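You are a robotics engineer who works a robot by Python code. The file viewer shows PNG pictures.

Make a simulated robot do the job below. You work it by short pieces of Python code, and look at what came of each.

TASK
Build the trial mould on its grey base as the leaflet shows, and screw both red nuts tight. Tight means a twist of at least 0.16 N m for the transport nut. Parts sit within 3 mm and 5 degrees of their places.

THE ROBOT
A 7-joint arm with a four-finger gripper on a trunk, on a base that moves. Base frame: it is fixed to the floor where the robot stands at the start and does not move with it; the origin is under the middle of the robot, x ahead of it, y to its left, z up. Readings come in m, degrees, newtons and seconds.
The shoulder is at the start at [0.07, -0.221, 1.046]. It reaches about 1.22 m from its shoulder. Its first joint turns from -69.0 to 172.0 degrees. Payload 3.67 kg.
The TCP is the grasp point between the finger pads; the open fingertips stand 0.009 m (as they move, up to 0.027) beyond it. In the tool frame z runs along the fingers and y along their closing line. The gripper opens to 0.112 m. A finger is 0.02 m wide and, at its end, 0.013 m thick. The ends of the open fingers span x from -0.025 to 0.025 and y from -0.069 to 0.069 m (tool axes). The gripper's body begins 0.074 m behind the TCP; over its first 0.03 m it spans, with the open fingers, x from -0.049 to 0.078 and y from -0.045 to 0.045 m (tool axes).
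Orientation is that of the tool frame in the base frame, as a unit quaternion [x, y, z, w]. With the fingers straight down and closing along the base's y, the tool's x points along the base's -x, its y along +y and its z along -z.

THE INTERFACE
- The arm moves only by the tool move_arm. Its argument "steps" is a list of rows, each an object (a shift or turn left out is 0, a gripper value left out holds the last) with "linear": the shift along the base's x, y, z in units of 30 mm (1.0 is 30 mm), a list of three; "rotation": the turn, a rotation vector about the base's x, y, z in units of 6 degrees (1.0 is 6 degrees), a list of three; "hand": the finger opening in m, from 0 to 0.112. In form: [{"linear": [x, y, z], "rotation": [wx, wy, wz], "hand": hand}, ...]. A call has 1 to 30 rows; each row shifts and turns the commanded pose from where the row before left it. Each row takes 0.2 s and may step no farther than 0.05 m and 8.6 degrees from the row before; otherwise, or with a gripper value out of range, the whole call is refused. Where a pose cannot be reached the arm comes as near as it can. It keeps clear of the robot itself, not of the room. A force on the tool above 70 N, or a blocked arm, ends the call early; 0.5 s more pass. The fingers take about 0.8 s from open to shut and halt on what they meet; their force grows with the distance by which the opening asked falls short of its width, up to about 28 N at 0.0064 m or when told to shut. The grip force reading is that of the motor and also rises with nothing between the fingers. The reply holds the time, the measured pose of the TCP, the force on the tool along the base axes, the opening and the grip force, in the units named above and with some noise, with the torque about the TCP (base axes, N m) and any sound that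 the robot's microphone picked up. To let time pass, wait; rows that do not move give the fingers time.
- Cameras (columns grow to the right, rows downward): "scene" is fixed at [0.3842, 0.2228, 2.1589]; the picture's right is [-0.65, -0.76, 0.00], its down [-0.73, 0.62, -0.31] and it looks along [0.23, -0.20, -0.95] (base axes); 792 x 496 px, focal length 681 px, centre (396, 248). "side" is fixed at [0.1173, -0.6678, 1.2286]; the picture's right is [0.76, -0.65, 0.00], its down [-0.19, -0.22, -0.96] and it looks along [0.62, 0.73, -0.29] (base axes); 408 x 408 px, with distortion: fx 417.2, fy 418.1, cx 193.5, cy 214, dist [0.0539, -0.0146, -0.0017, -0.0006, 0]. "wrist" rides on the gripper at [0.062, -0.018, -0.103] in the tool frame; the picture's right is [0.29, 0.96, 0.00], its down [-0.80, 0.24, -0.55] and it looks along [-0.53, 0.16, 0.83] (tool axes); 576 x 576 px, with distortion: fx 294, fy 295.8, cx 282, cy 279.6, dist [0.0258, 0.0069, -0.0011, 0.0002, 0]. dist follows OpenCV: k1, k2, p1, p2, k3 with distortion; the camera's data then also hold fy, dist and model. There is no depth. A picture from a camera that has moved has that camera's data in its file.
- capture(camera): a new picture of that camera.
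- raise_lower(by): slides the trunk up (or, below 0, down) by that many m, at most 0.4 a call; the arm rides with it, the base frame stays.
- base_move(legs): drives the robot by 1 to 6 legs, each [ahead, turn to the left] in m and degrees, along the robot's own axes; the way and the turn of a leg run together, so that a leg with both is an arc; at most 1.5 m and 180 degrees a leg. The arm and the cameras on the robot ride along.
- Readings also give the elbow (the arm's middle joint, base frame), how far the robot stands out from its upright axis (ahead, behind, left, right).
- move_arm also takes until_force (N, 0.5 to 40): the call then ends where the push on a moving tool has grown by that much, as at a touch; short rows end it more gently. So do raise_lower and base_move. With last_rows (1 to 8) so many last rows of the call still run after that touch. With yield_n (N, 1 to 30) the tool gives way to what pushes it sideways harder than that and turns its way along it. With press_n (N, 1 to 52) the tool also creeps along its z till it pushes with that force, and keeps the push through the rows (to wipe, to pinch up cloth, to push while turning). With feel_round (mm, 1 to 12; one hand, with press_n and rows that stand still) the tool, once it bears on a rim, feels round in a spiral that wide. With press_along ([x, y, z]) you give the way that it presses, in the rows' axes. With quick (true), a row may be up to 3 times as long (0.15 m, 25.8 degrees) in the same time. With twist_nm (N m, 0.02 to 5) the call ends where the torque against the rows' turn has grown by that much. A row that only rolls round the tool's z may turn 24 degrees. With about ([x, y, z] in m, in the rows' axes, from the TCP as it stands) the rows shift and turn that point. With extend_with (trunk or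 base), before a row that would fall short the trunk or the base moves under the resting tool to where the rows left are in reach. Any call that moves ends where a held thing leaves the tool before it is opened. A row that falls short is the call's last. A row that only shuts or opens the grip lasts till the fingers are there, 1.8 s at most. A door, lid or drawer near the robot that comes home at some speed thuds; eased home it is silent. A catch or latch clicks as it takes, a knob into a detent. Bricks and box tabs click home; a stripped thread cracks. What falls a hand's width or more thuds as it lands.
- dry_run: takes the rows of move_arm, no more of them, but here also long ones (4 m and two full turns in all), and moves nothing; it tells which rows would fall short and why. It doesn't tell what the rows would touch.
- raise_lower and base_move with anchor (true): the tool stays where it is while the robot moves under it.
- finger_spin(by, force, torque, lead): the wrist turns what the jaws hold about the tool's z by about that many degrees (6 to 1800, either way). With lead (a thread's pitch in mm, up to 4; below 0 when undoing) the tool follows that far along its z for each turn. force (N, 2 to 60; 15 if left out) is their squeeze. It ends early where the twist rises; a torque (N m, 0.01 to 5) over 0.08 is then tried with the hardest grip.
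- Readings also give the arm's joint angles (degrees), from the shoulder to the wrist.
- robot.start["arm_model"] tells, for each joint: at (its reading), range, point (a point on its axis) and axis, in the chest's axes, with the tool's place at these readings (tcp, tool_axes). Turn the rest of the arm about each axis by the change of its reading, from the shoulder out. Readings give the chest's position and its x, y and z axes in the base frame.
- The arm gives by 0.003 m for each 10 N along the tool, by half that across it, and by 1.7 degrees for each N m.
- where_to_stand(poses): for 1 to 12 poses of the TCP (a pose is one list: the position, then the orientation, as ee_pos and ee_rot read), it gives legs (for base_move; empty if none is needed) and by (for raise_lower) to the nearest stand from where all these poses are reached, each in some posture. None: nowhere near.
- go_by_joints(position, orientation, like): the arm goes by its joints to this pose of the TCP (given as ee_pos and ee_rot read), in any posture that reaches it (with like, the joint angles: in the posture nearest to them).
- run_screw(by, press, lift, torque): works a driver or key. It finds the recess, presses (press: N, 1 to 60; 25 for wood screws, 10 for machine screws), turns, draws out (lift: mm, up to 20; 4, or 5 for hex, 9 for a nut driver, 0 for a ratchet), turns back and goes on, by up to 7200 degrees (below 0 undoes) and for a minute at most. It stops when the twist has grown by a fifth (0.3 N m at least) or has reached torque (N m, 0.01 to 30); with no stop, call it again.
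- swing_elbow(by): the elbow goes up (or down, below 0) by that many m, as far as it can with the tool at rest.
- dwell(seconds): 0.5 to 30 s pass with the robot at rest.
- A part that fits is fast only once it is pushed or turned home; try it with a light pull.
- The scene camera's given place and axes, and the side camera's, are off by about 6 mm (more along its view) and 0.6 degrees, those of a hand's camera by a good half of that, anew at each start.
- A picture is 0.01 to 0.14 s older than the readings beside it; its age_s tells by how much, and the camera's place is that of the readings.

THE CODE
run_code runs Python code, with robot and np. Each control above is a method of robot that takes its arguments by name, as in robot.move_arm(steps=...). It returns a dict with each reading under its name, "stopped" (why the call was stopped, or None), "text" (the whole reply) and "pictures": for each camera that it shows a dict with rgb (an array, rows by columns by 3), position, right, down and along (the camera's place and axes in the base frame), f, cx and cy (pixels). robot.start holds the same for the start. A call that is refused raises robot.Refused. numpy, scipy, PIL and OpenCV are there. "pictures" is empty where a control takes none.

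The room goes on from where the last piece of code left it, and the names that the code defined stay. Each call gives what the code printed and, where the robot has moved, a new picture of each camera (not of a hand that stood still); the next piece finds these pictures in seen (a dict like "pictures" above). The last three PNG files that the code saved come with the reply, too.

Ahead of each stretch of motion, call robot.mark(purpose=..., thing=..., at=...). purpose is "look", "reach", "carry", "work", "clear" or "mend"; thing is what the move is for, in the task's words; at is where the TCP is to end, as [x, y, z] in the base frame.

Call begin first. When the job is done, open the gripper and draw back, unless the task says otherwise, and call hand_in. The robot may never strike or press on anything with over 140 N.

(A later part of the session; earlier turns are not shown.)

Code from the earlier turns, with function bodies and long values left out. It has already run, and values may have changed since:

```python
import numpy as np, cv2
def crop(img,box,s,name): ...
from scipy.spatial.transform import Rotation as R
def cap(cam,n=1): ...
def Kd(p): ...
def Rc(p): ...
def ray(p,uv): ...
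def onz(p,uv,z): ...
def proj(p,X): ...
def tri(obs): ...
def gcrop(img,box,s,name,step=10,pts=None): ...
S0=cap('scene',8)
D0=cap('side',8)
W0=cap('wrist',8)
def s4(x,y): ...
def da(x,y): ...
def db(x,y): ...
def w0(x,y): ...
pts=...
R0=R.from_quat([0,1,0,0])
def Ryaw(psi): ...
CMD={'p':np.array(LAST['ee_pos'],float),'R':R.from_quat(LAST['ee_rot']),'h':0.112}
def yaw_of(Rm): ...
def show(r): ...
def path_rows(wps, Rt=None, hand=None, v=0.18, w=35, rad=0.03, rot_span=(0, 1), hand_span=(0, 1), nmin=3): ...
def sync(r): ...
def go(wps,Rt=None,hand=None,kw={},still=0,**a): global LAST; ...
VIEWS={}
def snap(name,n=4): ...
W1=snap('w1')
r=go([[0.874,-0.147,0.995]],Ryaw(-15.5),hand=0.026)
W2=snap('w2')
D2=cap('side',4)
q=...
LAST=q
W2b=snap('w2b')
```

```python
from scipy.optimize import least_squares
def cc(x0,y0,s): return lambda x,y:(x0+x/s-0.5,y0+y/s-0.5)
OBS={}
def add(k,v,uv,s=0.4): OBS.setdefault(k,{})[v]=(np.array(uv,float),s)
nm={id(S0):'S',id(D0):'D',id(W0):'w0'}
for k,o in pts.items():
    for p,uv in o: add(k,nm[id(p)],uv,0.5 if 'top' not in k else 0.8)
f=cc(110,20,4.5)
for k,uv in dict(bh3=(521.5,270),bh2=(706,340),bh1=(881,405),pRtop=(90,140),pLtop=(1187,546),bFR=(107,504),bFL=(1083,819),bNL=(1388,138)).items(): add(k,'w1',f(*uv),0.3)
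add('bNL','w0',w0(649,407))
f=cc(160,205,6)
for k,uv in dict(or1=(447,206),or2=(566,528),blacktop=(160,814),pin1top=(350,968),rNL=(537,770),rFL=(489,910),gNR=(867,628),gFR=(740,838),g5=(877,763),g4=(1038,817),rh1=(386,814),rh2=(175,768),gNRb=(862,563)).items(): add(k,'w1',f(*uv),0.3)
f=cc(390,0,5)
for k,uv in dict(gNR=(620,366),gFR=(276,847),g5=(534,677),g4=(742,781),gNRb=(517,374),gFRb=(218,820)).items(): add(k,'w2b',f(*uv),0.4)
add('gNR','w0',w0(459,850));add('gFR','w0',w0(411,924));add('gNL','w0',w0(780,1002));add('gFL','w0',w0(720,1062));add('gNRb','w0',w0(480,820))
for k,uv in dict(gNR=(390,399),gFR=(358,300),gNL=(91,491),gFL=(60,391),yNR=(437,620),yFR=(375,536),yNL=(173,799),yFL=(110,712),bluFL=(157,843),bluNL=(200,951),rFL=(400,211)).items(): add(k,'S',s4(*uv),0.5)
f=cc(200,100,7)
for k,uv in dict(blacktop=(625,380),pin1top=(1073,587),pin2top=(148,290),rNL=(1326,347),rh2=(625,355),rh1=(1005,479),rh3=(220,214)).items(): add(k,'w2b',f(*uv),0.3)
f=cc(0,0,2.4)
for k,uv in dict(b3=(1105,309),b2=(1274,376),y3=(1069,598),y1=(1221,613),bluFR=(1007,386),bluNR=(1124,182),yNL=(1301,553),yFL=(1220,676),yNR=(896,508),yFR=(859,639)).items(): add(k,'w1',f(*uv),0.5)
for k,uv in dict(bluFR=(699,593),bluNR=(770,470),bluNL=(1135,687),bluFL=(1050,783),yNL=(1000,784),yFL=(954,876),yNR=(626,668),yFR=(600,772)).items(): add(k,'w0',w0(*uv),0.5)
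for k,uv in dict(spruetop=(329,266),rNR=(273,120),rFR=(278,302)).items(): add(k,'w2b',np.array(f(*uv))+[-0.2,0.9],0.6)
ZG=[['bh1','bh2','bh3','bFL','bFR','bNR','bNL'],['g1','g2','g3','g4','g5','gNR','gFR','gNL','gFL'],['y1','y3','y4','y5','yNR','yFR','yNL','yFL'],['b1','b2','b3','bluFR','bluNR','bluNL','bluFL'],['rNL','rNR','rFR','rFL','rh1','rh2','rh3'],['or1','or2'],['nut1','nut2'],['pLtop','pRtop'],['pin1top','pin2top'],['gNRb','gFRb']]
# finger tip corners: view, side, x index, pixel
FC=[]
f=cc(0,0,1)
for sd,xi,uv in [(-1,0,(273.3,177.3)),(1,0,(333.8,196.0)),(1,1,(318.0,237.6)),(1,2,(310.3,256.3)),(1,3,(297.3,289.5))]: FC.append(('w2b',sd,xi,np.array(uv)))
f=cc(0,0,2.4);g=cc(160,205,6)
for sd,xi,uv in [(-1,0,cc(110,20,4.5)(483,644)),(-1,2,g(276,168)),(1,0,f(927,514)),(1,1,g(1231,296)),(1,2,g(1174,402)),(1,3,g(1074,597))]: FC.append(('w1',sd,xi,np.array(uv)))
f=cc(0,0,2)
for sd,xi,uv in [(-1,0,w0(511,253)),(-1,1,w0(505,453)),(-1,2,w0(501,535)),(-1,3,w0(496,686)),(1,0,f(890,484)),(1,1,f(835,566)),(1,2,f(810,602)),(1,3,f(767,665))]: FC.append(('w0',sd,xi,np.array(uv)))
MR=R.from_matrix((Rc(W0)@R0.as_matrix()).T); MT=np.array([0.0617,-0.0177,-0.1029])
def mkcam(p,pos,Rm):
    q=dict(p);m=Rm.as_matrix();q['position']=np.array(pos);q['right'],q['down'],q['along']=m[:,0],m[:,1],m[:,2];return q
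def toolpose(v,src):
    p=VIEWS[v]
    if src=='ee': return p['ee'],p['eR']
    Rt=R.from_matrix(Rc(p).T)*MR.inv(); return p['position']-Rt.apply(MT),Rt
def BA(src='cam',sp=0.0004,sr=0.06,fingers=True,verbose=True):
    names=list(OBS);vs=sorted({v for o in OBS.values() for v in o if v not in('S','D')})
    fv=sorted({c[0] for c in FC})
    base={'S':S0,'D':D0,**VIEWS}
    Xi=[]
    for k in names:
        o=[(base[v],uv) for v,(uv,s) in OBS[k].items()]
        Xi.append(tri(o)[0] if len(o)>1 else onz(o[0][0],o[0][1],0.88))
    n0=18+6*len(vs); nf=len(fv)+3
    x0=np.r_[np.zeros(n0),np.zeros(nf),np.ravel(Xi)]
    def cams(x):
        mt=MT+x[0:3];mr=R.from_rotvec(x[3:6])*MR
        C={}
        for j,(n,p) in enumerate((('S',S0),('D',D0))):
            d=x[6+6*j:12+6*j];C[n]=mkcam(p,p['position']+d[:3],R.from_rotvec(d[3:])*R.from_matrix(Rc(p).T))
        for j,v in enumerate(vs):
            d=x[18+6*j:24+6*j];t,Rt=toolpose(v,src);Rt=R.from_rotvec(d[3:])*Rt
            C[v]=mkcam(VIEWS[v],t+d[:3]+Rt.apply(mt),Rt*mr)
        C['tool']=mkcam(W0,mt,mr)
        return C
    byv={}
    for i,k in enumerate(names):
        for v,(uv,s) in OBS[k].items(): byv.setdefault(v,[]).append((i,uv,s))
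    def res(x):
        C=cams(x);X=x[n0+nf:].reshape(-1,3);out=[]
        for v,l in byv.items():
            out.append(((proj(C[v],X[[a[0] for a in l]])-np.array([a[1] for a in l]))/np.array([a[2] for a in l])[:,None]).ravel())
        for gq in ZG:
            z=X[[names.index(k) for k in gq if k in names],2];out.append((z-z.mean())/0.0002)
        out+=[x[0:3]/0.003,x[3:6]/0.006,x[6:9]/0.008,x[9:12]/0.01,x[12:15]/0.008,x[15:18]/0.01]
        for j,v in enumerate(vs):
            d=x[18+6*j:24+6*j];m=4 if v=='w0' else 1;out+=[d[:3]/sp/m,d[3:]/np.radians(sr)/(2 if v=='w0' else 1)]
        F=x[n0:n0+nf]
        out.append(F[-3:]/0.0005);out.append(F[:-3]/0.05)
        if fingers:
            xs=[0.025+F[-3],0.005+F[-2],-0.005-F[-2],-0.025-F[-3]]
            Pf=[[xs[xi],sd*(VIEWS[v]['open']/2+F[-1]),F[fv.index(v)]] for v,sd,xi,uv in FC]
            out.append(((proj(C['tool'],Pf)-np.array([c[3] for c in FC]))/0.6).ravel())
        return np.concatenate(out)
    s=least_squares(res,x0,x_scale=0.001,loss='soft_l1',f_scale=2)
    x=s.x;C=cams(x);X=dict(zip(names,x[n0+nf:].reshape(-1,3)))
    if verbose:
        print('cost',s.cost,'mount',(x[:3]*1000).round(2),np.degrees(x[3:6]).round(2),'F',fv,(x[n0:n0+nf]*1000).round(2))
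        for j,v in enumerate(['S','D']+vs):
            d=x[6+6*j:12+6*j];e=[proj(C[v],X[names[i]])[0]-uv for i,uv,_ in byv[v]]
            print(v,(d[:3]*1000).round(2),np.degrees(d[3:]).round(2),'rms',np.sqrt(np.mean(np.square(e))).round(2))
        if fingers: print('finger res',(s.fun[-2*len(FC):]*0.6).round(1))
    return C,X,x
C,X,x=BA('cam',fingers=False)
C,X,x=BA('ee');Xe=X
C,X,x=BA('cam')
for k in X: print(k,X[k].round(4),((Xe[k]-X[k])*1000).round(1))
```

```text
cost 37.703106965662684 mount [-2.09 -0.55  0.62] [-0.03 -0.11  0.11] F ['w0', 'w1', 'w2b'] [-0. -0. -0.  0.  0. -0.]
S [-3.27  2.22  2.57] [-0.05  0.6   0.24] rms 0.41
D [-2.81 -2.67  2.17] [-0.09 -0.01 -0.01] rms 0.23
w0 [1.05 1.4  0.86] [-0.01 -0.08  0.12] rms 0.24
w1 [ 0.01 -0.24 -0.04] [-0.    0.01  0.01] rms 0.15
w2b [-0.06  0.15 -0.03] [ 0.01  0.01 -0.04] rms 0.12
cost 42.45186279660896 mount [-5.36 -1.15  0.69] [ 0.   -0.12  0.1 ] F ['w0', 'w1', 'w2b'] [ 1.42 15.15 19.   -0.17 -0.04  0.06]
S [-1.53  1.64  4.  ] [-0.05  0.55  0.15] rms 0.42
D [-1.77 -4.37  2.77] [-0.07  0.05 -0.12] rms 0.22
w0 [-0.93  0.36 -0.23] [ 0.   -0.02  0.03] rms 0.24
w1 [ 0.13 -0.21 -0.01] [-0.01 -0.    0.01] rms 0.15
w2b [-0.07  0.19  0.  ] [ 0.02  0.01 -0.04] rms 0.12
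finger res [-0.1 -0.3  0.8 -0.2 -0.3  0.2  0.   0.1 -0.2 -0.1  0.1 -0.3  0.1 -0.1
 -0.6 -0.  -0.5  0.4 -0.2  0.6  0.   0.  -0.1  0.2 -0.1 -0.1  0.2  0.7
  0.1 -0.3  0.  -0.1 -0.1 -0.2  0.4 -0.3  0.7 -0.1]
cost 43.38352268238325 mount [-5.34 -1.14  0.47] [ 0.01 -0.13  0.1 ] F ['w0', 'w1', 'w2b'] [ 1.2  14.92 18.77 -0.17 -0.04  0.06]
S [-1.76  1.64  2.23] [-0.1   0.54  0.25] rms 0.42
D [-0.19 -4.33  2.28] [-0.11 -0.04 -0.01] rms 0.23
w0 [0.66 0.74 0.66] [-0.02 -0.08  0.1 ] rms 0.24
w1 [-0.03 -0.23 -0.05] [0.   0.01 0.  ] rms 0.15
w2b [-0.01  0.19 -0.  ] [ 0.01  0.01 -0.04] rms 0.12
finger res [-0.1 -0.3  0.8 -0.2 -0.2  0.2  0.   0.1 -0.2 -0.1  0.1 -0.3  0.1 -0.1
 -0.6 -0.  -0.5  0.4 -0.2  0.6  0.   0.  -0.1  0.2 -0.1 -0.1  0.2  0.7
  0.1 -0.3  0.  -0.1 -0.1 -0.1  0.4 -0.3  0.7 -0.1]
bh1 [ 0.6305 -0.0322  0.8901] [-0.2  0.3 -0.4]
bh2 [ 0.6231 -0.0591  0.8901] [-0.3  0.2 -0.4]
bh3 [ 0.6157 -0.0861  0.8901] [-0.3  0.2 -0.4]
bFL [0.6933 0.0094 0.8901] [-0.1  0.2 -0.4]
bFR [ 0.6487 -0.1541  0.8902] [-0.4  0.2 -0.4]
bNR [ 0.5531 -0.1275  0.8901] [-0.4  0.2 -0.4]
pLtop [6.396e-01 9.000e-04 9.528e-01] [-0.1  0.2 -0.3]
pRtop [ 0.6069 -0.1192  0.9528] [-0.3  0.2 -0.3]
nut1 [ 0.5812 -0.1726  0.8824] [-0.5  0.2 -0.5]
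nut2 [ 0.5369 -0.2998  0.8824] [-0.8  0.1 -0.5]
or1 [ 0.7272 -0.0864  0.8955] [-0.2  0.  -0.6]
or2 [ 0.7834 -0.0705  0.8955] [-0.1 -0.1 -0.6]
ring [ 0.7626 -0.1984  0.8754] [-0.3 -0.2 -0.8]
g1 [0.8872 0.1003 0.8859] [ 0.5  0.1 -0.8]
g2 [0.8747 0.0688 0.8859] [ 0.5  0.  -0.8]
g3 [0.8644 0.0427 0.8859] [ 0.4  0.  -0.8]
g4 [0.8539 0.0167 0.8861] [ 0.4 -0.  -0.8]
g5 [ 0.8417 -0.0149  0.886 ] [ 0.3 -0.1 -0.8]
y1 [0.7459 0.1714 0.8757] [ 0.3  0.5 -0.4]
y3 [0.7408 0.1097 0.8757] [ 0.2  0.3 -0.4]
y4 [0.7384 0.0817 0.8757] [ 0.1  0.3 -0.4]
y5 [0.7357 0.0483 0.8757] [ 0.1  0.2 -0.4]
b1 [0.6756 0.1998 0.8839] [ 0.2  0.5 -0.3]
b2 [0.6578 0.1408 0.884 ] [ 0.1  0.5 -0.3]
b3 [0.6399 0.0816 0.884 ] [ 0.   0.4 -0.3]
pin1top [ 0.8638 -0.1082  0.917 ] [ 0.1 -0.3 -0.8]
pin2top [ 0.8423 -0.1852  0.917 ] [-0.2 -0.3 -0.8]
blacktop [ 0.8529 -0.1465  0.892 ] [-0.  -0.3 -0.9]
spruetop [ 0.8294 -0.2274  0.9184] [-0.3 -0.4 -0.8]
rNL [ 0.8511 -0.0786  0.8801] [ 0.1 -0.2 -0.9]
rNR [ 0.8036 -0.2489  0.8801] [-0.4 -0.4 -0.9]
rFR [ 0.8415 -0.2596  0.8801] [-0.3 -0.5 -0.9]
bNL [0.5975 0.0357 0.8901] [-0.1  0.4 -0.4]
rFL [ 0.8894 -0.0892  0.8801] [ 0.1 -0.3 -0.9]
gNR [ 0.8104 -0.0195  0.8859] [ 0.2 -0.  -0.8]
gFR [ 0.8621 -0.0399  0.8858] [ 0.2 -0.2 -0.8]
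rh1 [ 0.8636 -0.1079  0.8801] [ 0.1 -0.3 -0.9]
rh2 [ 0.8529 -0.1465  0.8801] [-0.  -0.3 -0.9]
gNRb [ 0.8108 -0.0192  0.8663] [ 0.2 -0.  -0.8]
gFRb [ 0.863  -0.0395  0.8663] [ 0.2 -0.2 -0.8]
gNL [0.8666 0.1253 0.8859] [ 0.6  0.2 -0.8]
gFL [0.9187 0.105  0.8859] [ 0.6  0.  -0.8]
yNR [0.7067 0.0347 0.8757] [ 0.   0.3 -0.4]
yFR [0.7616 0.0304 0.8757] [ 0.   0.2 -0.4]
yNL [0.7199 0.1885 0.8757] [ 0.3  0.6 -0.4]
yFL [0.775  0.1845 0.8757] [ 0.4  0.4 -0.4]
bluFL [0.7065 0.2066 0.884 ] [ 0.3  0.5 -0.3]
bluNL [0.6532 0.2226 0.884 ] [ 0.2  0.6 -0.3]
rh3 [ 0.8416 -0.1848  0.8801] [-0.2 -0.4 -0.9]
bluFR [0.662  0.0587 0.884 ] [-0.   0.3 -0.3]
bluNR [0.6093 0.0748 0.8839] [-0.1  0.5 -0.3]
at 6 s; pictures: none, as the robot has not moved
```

```python
dz=0.009-x[18+18+0]   # gauge: open tips at 0.009
print(dz)
CMT=MT+x[0:3]+[0,0,dz]; CMR=R.from_rotvec(x[3:6])*MR
XW={k:v-[0,0,dz] for k,v in X.items()}
CS=dict(C['S']);CS['position']=C['S']['position']-[0,0,dz]
CD=dict(C['D']);CD['position']=C['D']['position']-[0,0,dz]
CW={v:dict(C[v],position=C[v]['position']-[0,0,dz]) for v in ('w0','w1','w2b')}
CT=mkcam(W0,CMT,CMR)
def tipz(h): return -0.03205+np.sqrt(0.05866**2-(h/2-0.0141)**2)
def wsnap(name,n=4):
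    p=snap(name,n);t,Rt=toolpose(name,'cam');c=mkcam(p,t+Rt.apply(CMT),Rt*CMR);c['t']=t;c['Rt']=Rt;CW[name]=c
    print(name,'tool',t.round(4),'yaw %.2f'%yaw_of(Rt),'zax',np.degrees(Rt.as_matrix()[:2,2]).round(2));return c
def dsnap(n=4): return dict(CD,rgb=cap('side',n)['rgb'])
def ssnap(n=4): return dict(CS,rgb=cap('scene',n)['rgb'])
def circ(c,r,n=24): 
    a=np.linspace(0,2*np.pi,n,endpoint=False);return np.array(c)+np.c_[r*np.cos(a),r*np.sin(a),0*a]
def err(): return np.array(LAST['ee_pos'])-CMD['p']
Rp=Ryaw(-15.5)
tgt=XW['blacktop']-Rp.apply([0.015,0,0]);tgt[2]=0.925
print(tgt,err())
r=go([tgt-err()],Rp,hand=0.020,v=0.1,still=1)
print(err())
W3=wsnap('w3')
gcrop(W3['rgb'],(170,90,450,300),5,'a.png',pts=np.r_[proj(W3,circ(XW['blacktop'],0.004)),proj(W3,circ(XW['rh2'],0.0056)),proj(W3,[XW[k] for k in ('pin1top','pin2top','rNL')])])
```

```text
0.007804601621503975
[ 0.86730447 -0.15052986  0.925     ] [-0.0011 -0.0016 -0.0011]
t 7.6 pos [0.8684, -0.1499, 0.9239] yaw -15.63 zax [ 0.08 -0.24] F [-0.8, -0.2, 0.4] T [0.03, -0.01, 0.04] open 0.0203 gf 0.1 stop None
    {"joints allow a turn about the tool's z of": [160.0, -230.0]}
[-4.46727274e-06 -9.70135493e-04 -2.20000000e-03]
w3 tool [ 0.8671 -0.1498  0.9237] yaw -15.55 zax [-0.04 -0.21]
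at 8 s; pictures: scene, wrist, side, a.png
```

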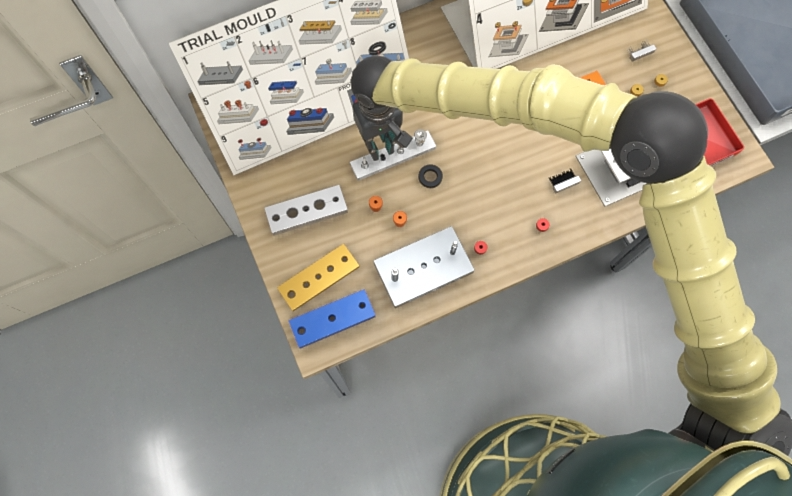

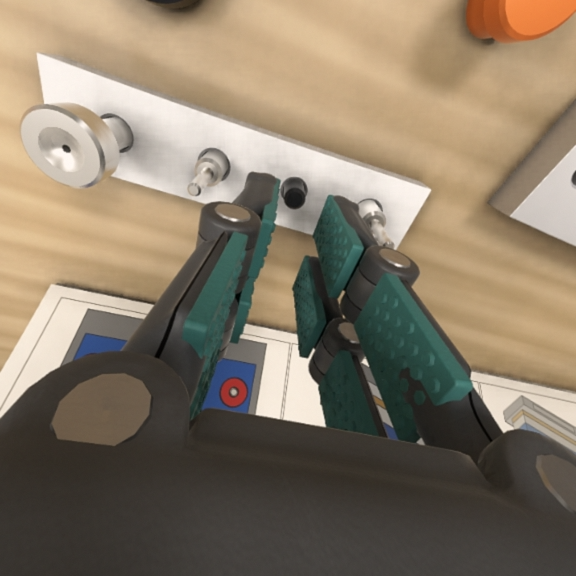

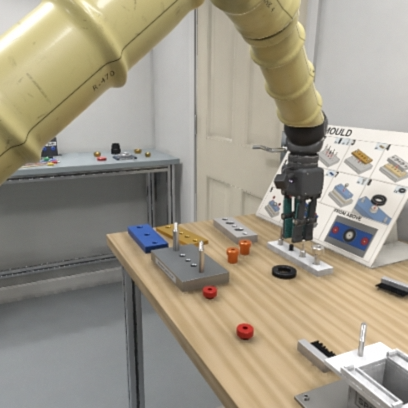

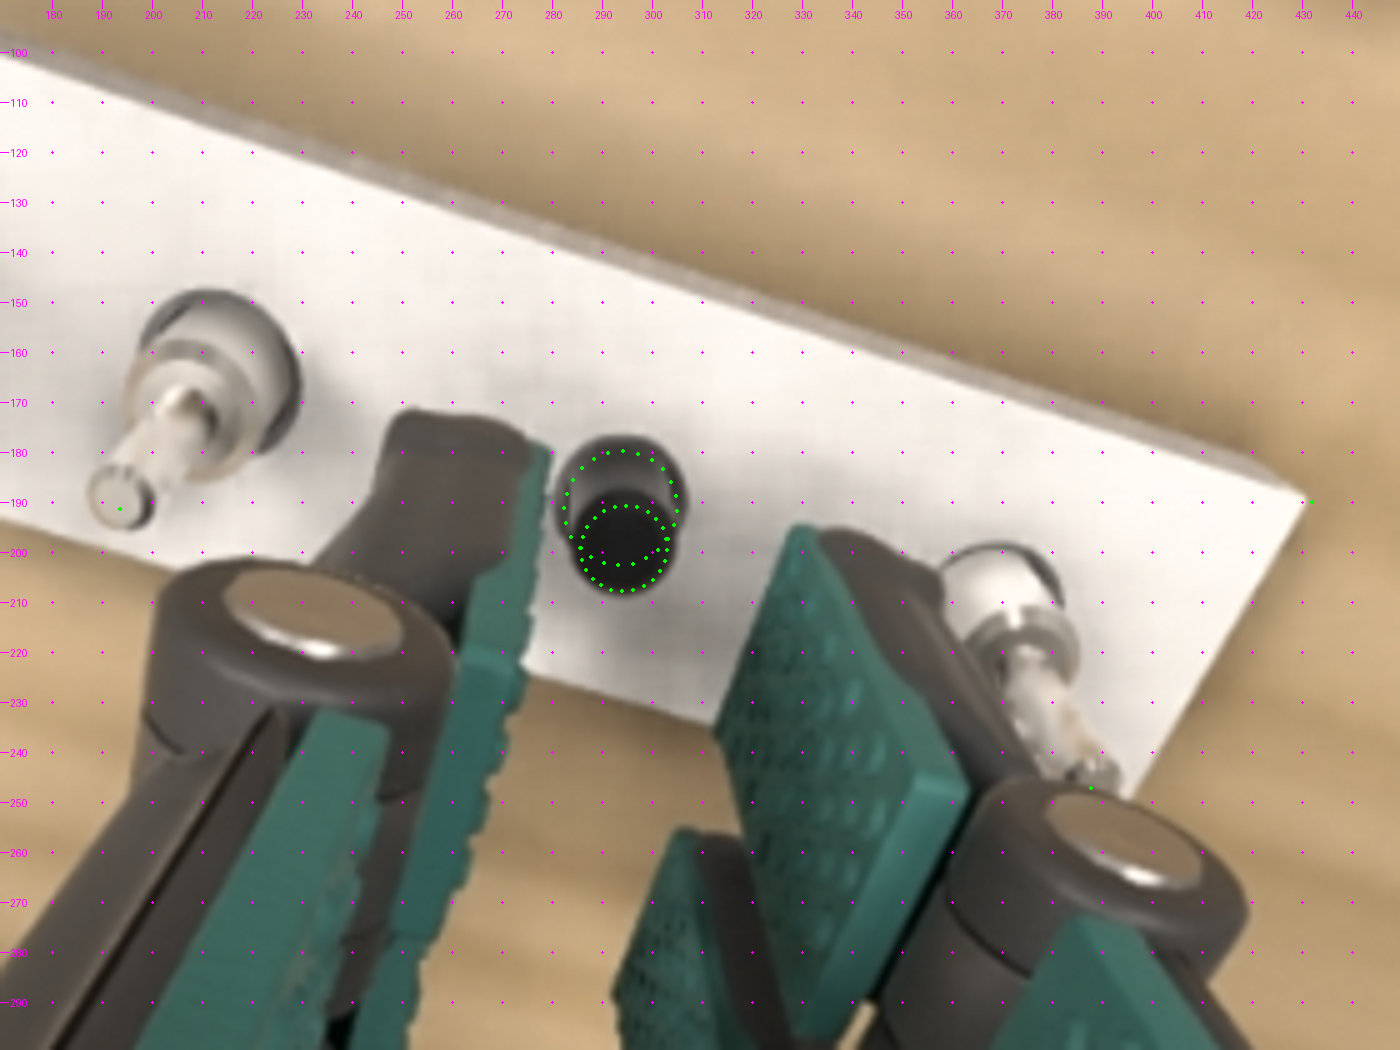

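```python
f=cc(170,90,5)
Pb=onz(W3,f(623,544),XW['blacktop'][2]);Ph=onz(W3,f(621,503),XW['rh2'][2])
print(Pb,Ph,W3['Rt'].inv().apply(Pb-W3['t']))
d=(Pb+Ph)/2-Rp.apply([0.015,0,0])-W3['t']; d[2]=XW['rh2'][2]+0.0035+0.0262-W3['t'][2]
print(d)
r=go([CMD['p']+d],v=0.05,still=1)
W4=wsnap('w4')
gcrop(W4['rgb'],(220,140,400,280),7,'a.png',pts=np.r_[proj(W4,circ(Pb,0.0047)),proj(W4,circ(Ph,0.0065))])
gcrop(dsnap()['rgb'],(255,195,345,285),10,'b.png')
```

```text
[ 0.85235962 -0.14664846  0.88418655] [ 0.85221226 -0.14650606  0.87233786] [ 0.01505128 -0.00081235  0.03956309]
[-0.0003677  -0.00082888 -0.02171204]
t 8.6 pos [0.8692, -0.1506, 0.9026] yaw -15.63 zax [ 0.08 -0.24] F [-0.2, -0.4, 0.0] T [-0.03, 0.02, 0.01] open 0.0203 gf 0.1 stop None
    {"joints allow a turn about the tool's z of": [160.0, -230.0]}
w4 tool [ 0.8673 -0.1516  0.9027] yaw -15.52 zax [-0.03 -0.29]
at 9 s; pictures: scene, wrist, side, a.png, b.png
```

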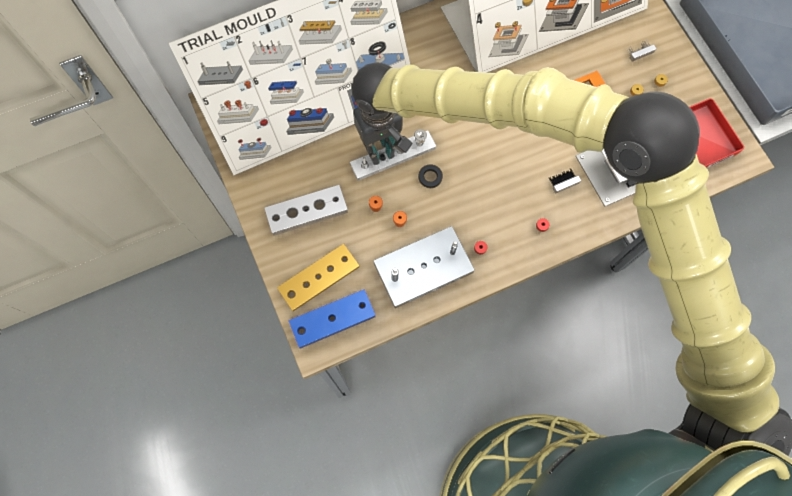

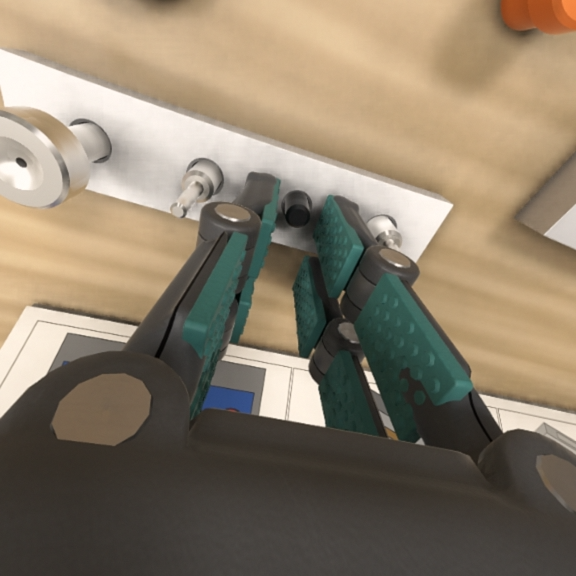

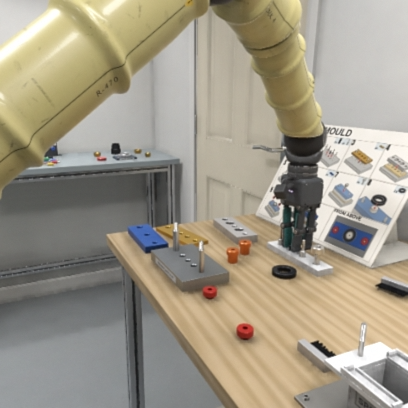

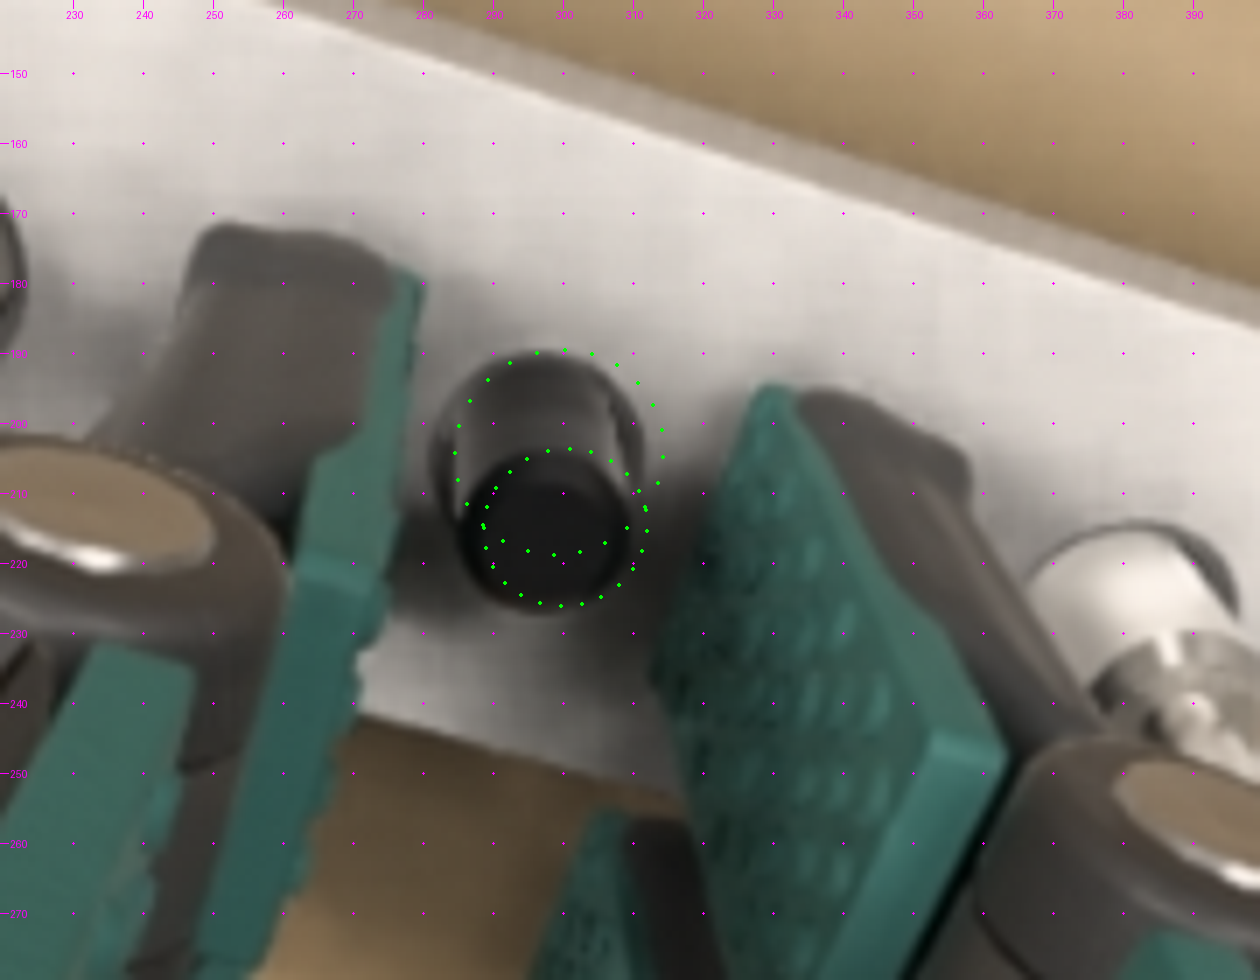

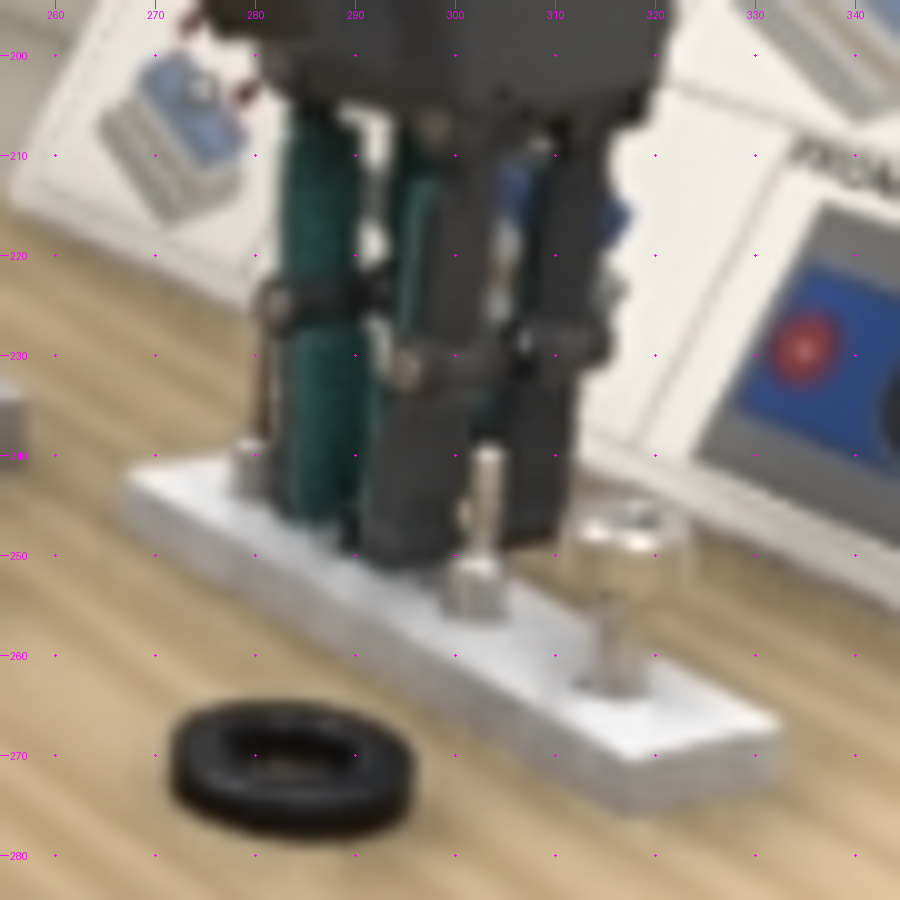

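```python
f=cc(220,140,7)
print(W4['Rt'].inv().apply(onz(W4,f(543,531),XW['blacktop'][2])-W4['t']))
def hand(h,n=1):
    global LAST
    r=robot.move_arm(steps=[{'hand':float(h)}]+[{'linear':[0,0,0]}]*(n-1));LAST=r;CMD['h']=h;show(r);return r
r=hand(0.004)
W5=wsnap('w5')
gcrop(W5['rgb'],(220,140,400,280),7,'a.png')
GRAB=CMD['p'].copy()
if 0.006<r['opening']<0.012:
    robot.mark(purpose='carry',thing='black pin',at=[0.6376,-0.0631,0.912])
    r=go([CMD['p']+[0,0,0.055]],v=0.07)
    W6=wsnap('w6')
    gcrop(W6['rgb'],(220,140,400,280),7,'b.png')
    D6=dsnap();gcrop(D6['rgb'],(255,195,345,285),10,'c.png')
```

```text
[ 0.01530177 -0.00036309  0.01846902]
t 9.8 pos [0.8676, -0.1501, 0.9026] yaw -15.63 zax [-0.03 -0.23] F [0.1, 0.9, -0.6] T [0.0, 0.02, -0.02] open 0.0099 gf 19.5 stop None
    {'mean force': [-0.05, 0.0, 0.13], "joints allow a turn about the tool's z of": [160.0, -230.0]}
w5 tool [ 0.867  -0.15    0.9033] yaw -15.58 zax [-0.05 -0.16]
t 11.7 pos [0.8673, -0.1498, 0.9603] yaw -15.63 zax [ 0.1  -0.13] F [-1.4, 0.4, 0.0] T [0.01, -0.02, 0.01] open 0.0099 gf 19.7 stop None
    {"joints allow a turn about the tool's z of": [150.0, -230.0]}
w6 tool [ 0.8671 -0.1498  0.9581] yaw -15.57 zax [-0.06 -0.11]
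at 12 s; pictures: scene, wrist, side, a.png, b.png, c.png
```

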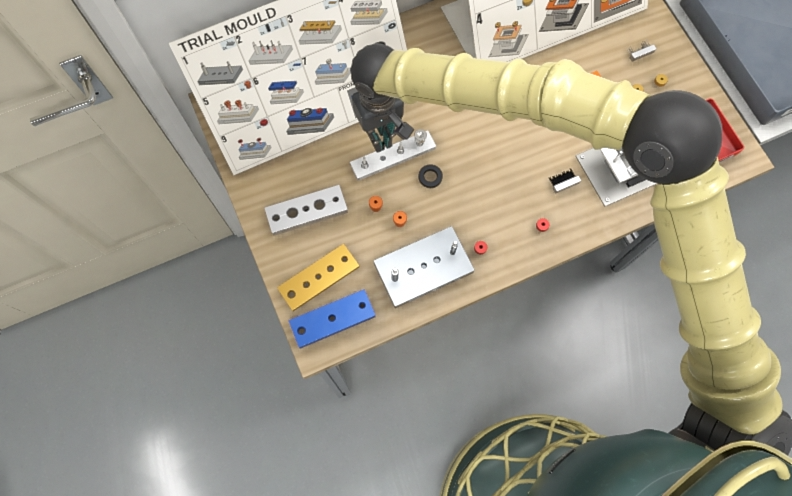

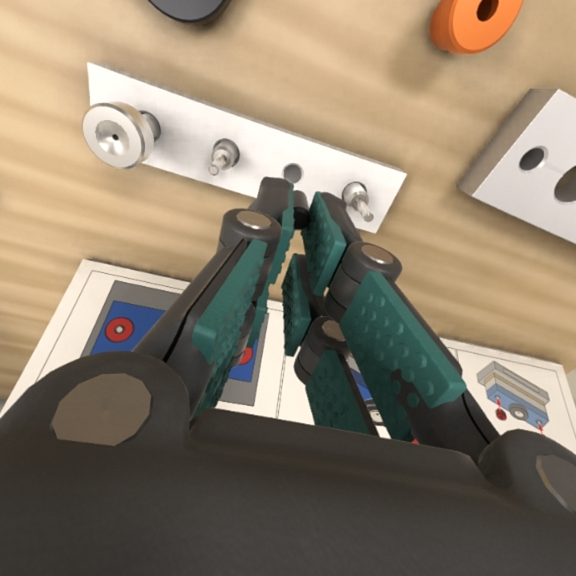

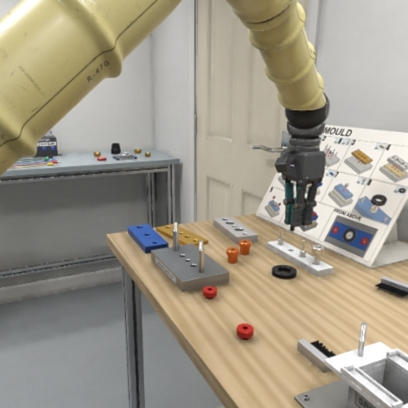

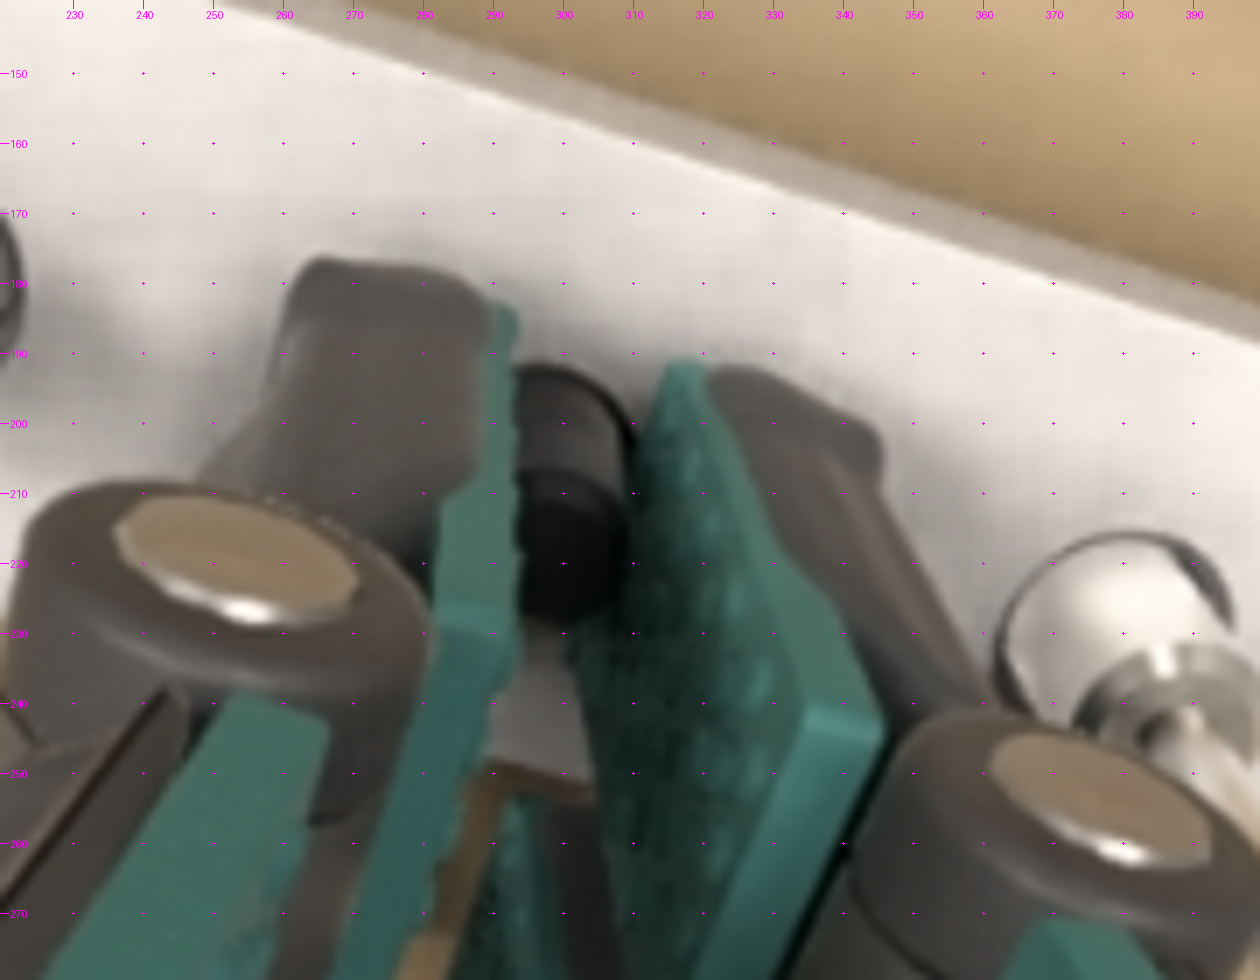

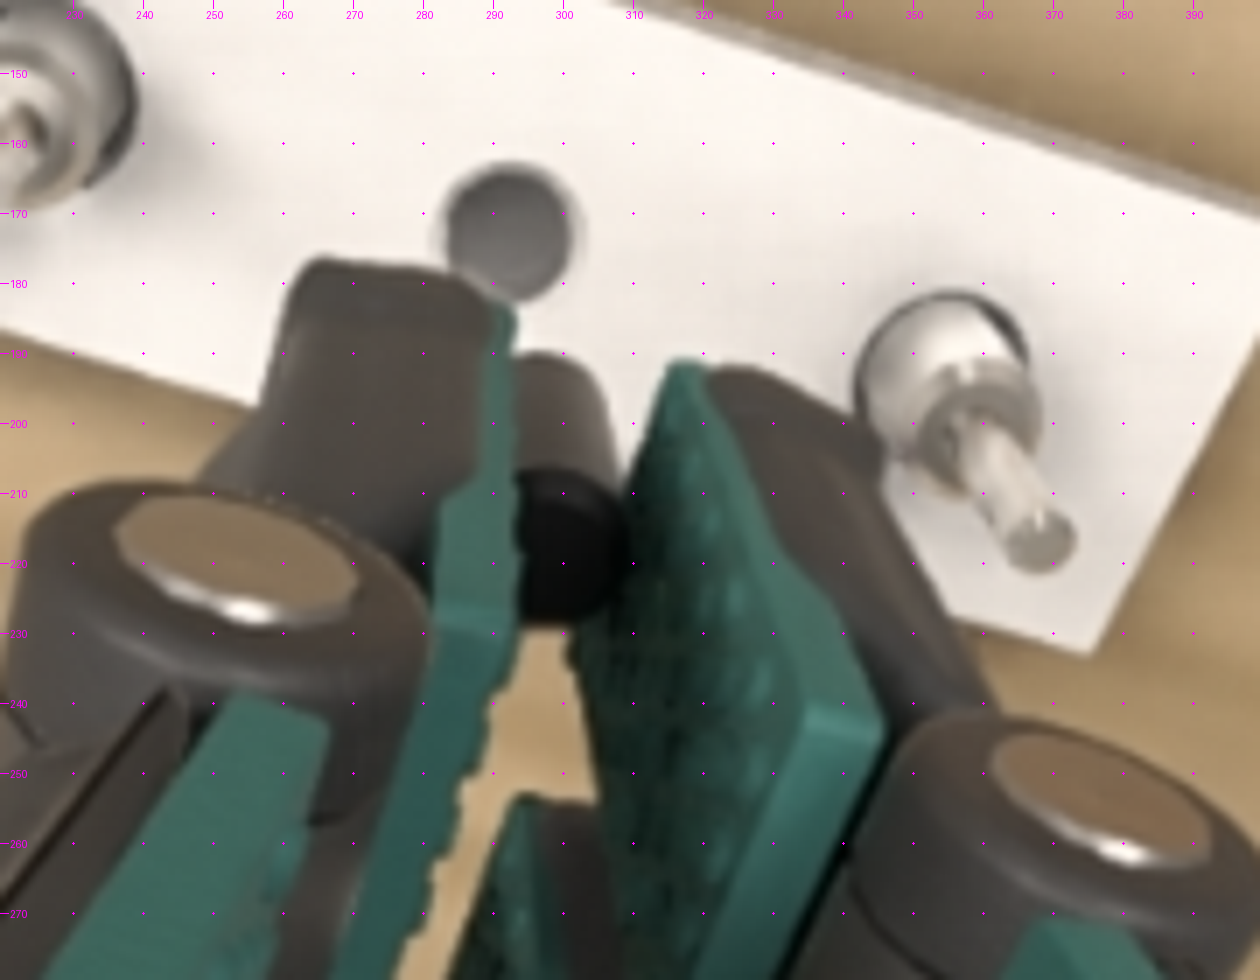

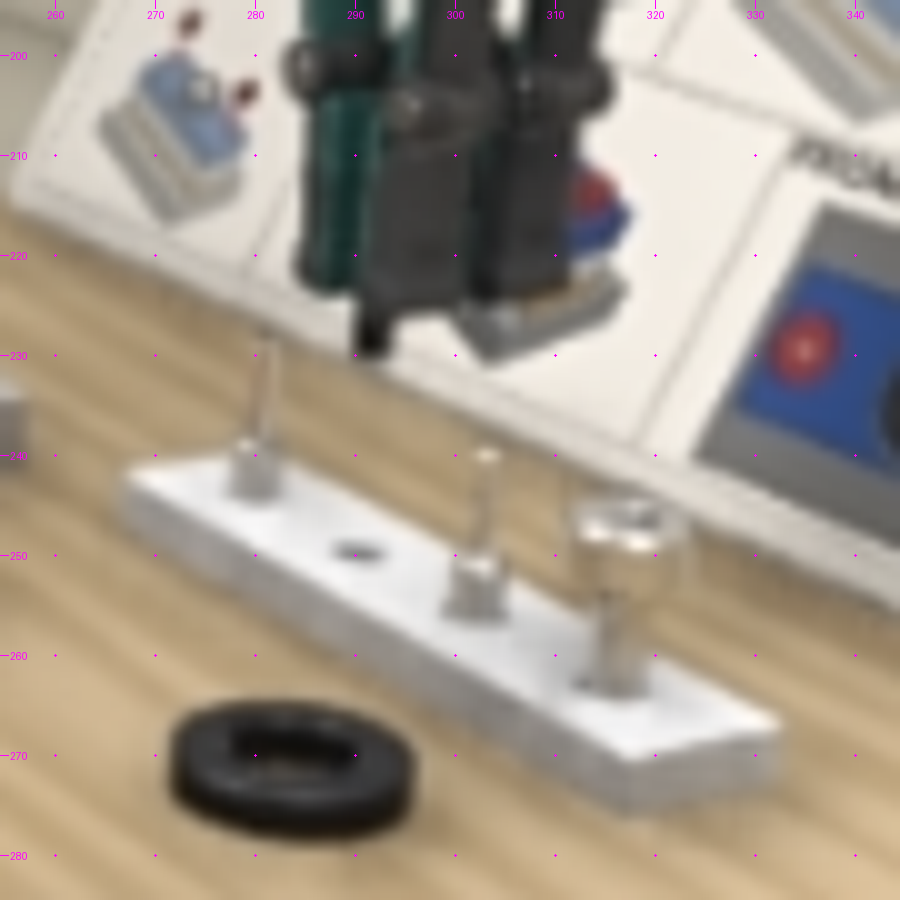

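```python
f=cc(220,140,7)
def tool_at(uv,z): return onz(CT,uv,z)
print(tool_at(f(543,547),0.0185), tool_at(f(537,352),0.0395))
PIN=np.array([0.0146,0,0.0405])
OFF=GRAB-(XW['blacktop']-Rp.apply([0.0146,0,0.0185]))   # commanded minus true
print('OFF',OFF)
tgt=XW['bh2']+[0,0,0.014]-Rp.apply(PIN)+OFF
r=go([[tgt[0],tgt[1],0.965],tgt],v=0.15,rad=0.04,still=1)
W7=wsnap('w7')
def base_curves(c,psi):
    Rm=R.from_euler('z',psi,degrees=True);c=np.array(c);out=[]
    cs=np.array([[-.05,-.085,0],[-.05,.085,0],[.05,.085,0],[.05,-.085,0]])
    for i in range(4): out.append(c+Rm.apply(np.linspace(cs[i],cs[(i+1)%4],40)))
    for y,rr in((-.028,.0075),(0,.0065),(.028,.0075)): out.append(circ(c+Rm.apply([0,y,0]),rr))
    for y in(-.062,.062): out.append(circ(c+Rm.apply([0,y,0.0627]),0.0035))
    return out
dv=XW['bFL']+XW['bNL']-XW['bFR']-XW['bNR'];BPSI=-np.degrees(np.arctan2(dv[0],dv[1]));BC=XW['bh2'].copy();print(BPSI)
gcrop(W7['rgb'],(0,20,560,340),2.5,'a.png',step=20,pts=proj(W7,np.vstack(base_curves(BC,BPSI))))
gcrop(W1['rgb'],(110,20,430,215),4.5,'b.png',step=20,pts=proj(CW['w1'],np.vstack(base_curves(BC,BPSI))))
```

```text
[ 1.43745126e-02 -5.52596967e-05  1.85000000e-02] [ 0.01904931 -0.00110061  0.0395    ]
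OFF [0.00111775 0.00066422 0.0017014 ]
t 14.5 pos [0.6378, -0.0634, 0.9377] yaw -15.51 zax [-0.21  0.14] F [-1.0, 0.3, -0.2] T [-0.01, 0.0, -0.01] open 0.0099 gf 19.4 stop None
    {"joints allow a turn about the tool's z of": [90.0, -260.0]}
w7 tool [ 0.6368 -0.0636  0.9372] yaw -15.45 zax [-0.17  0.1 ]
-15.247419657814206
at 15 s; pictures: scene, wrist, side, a.png, b.png
```

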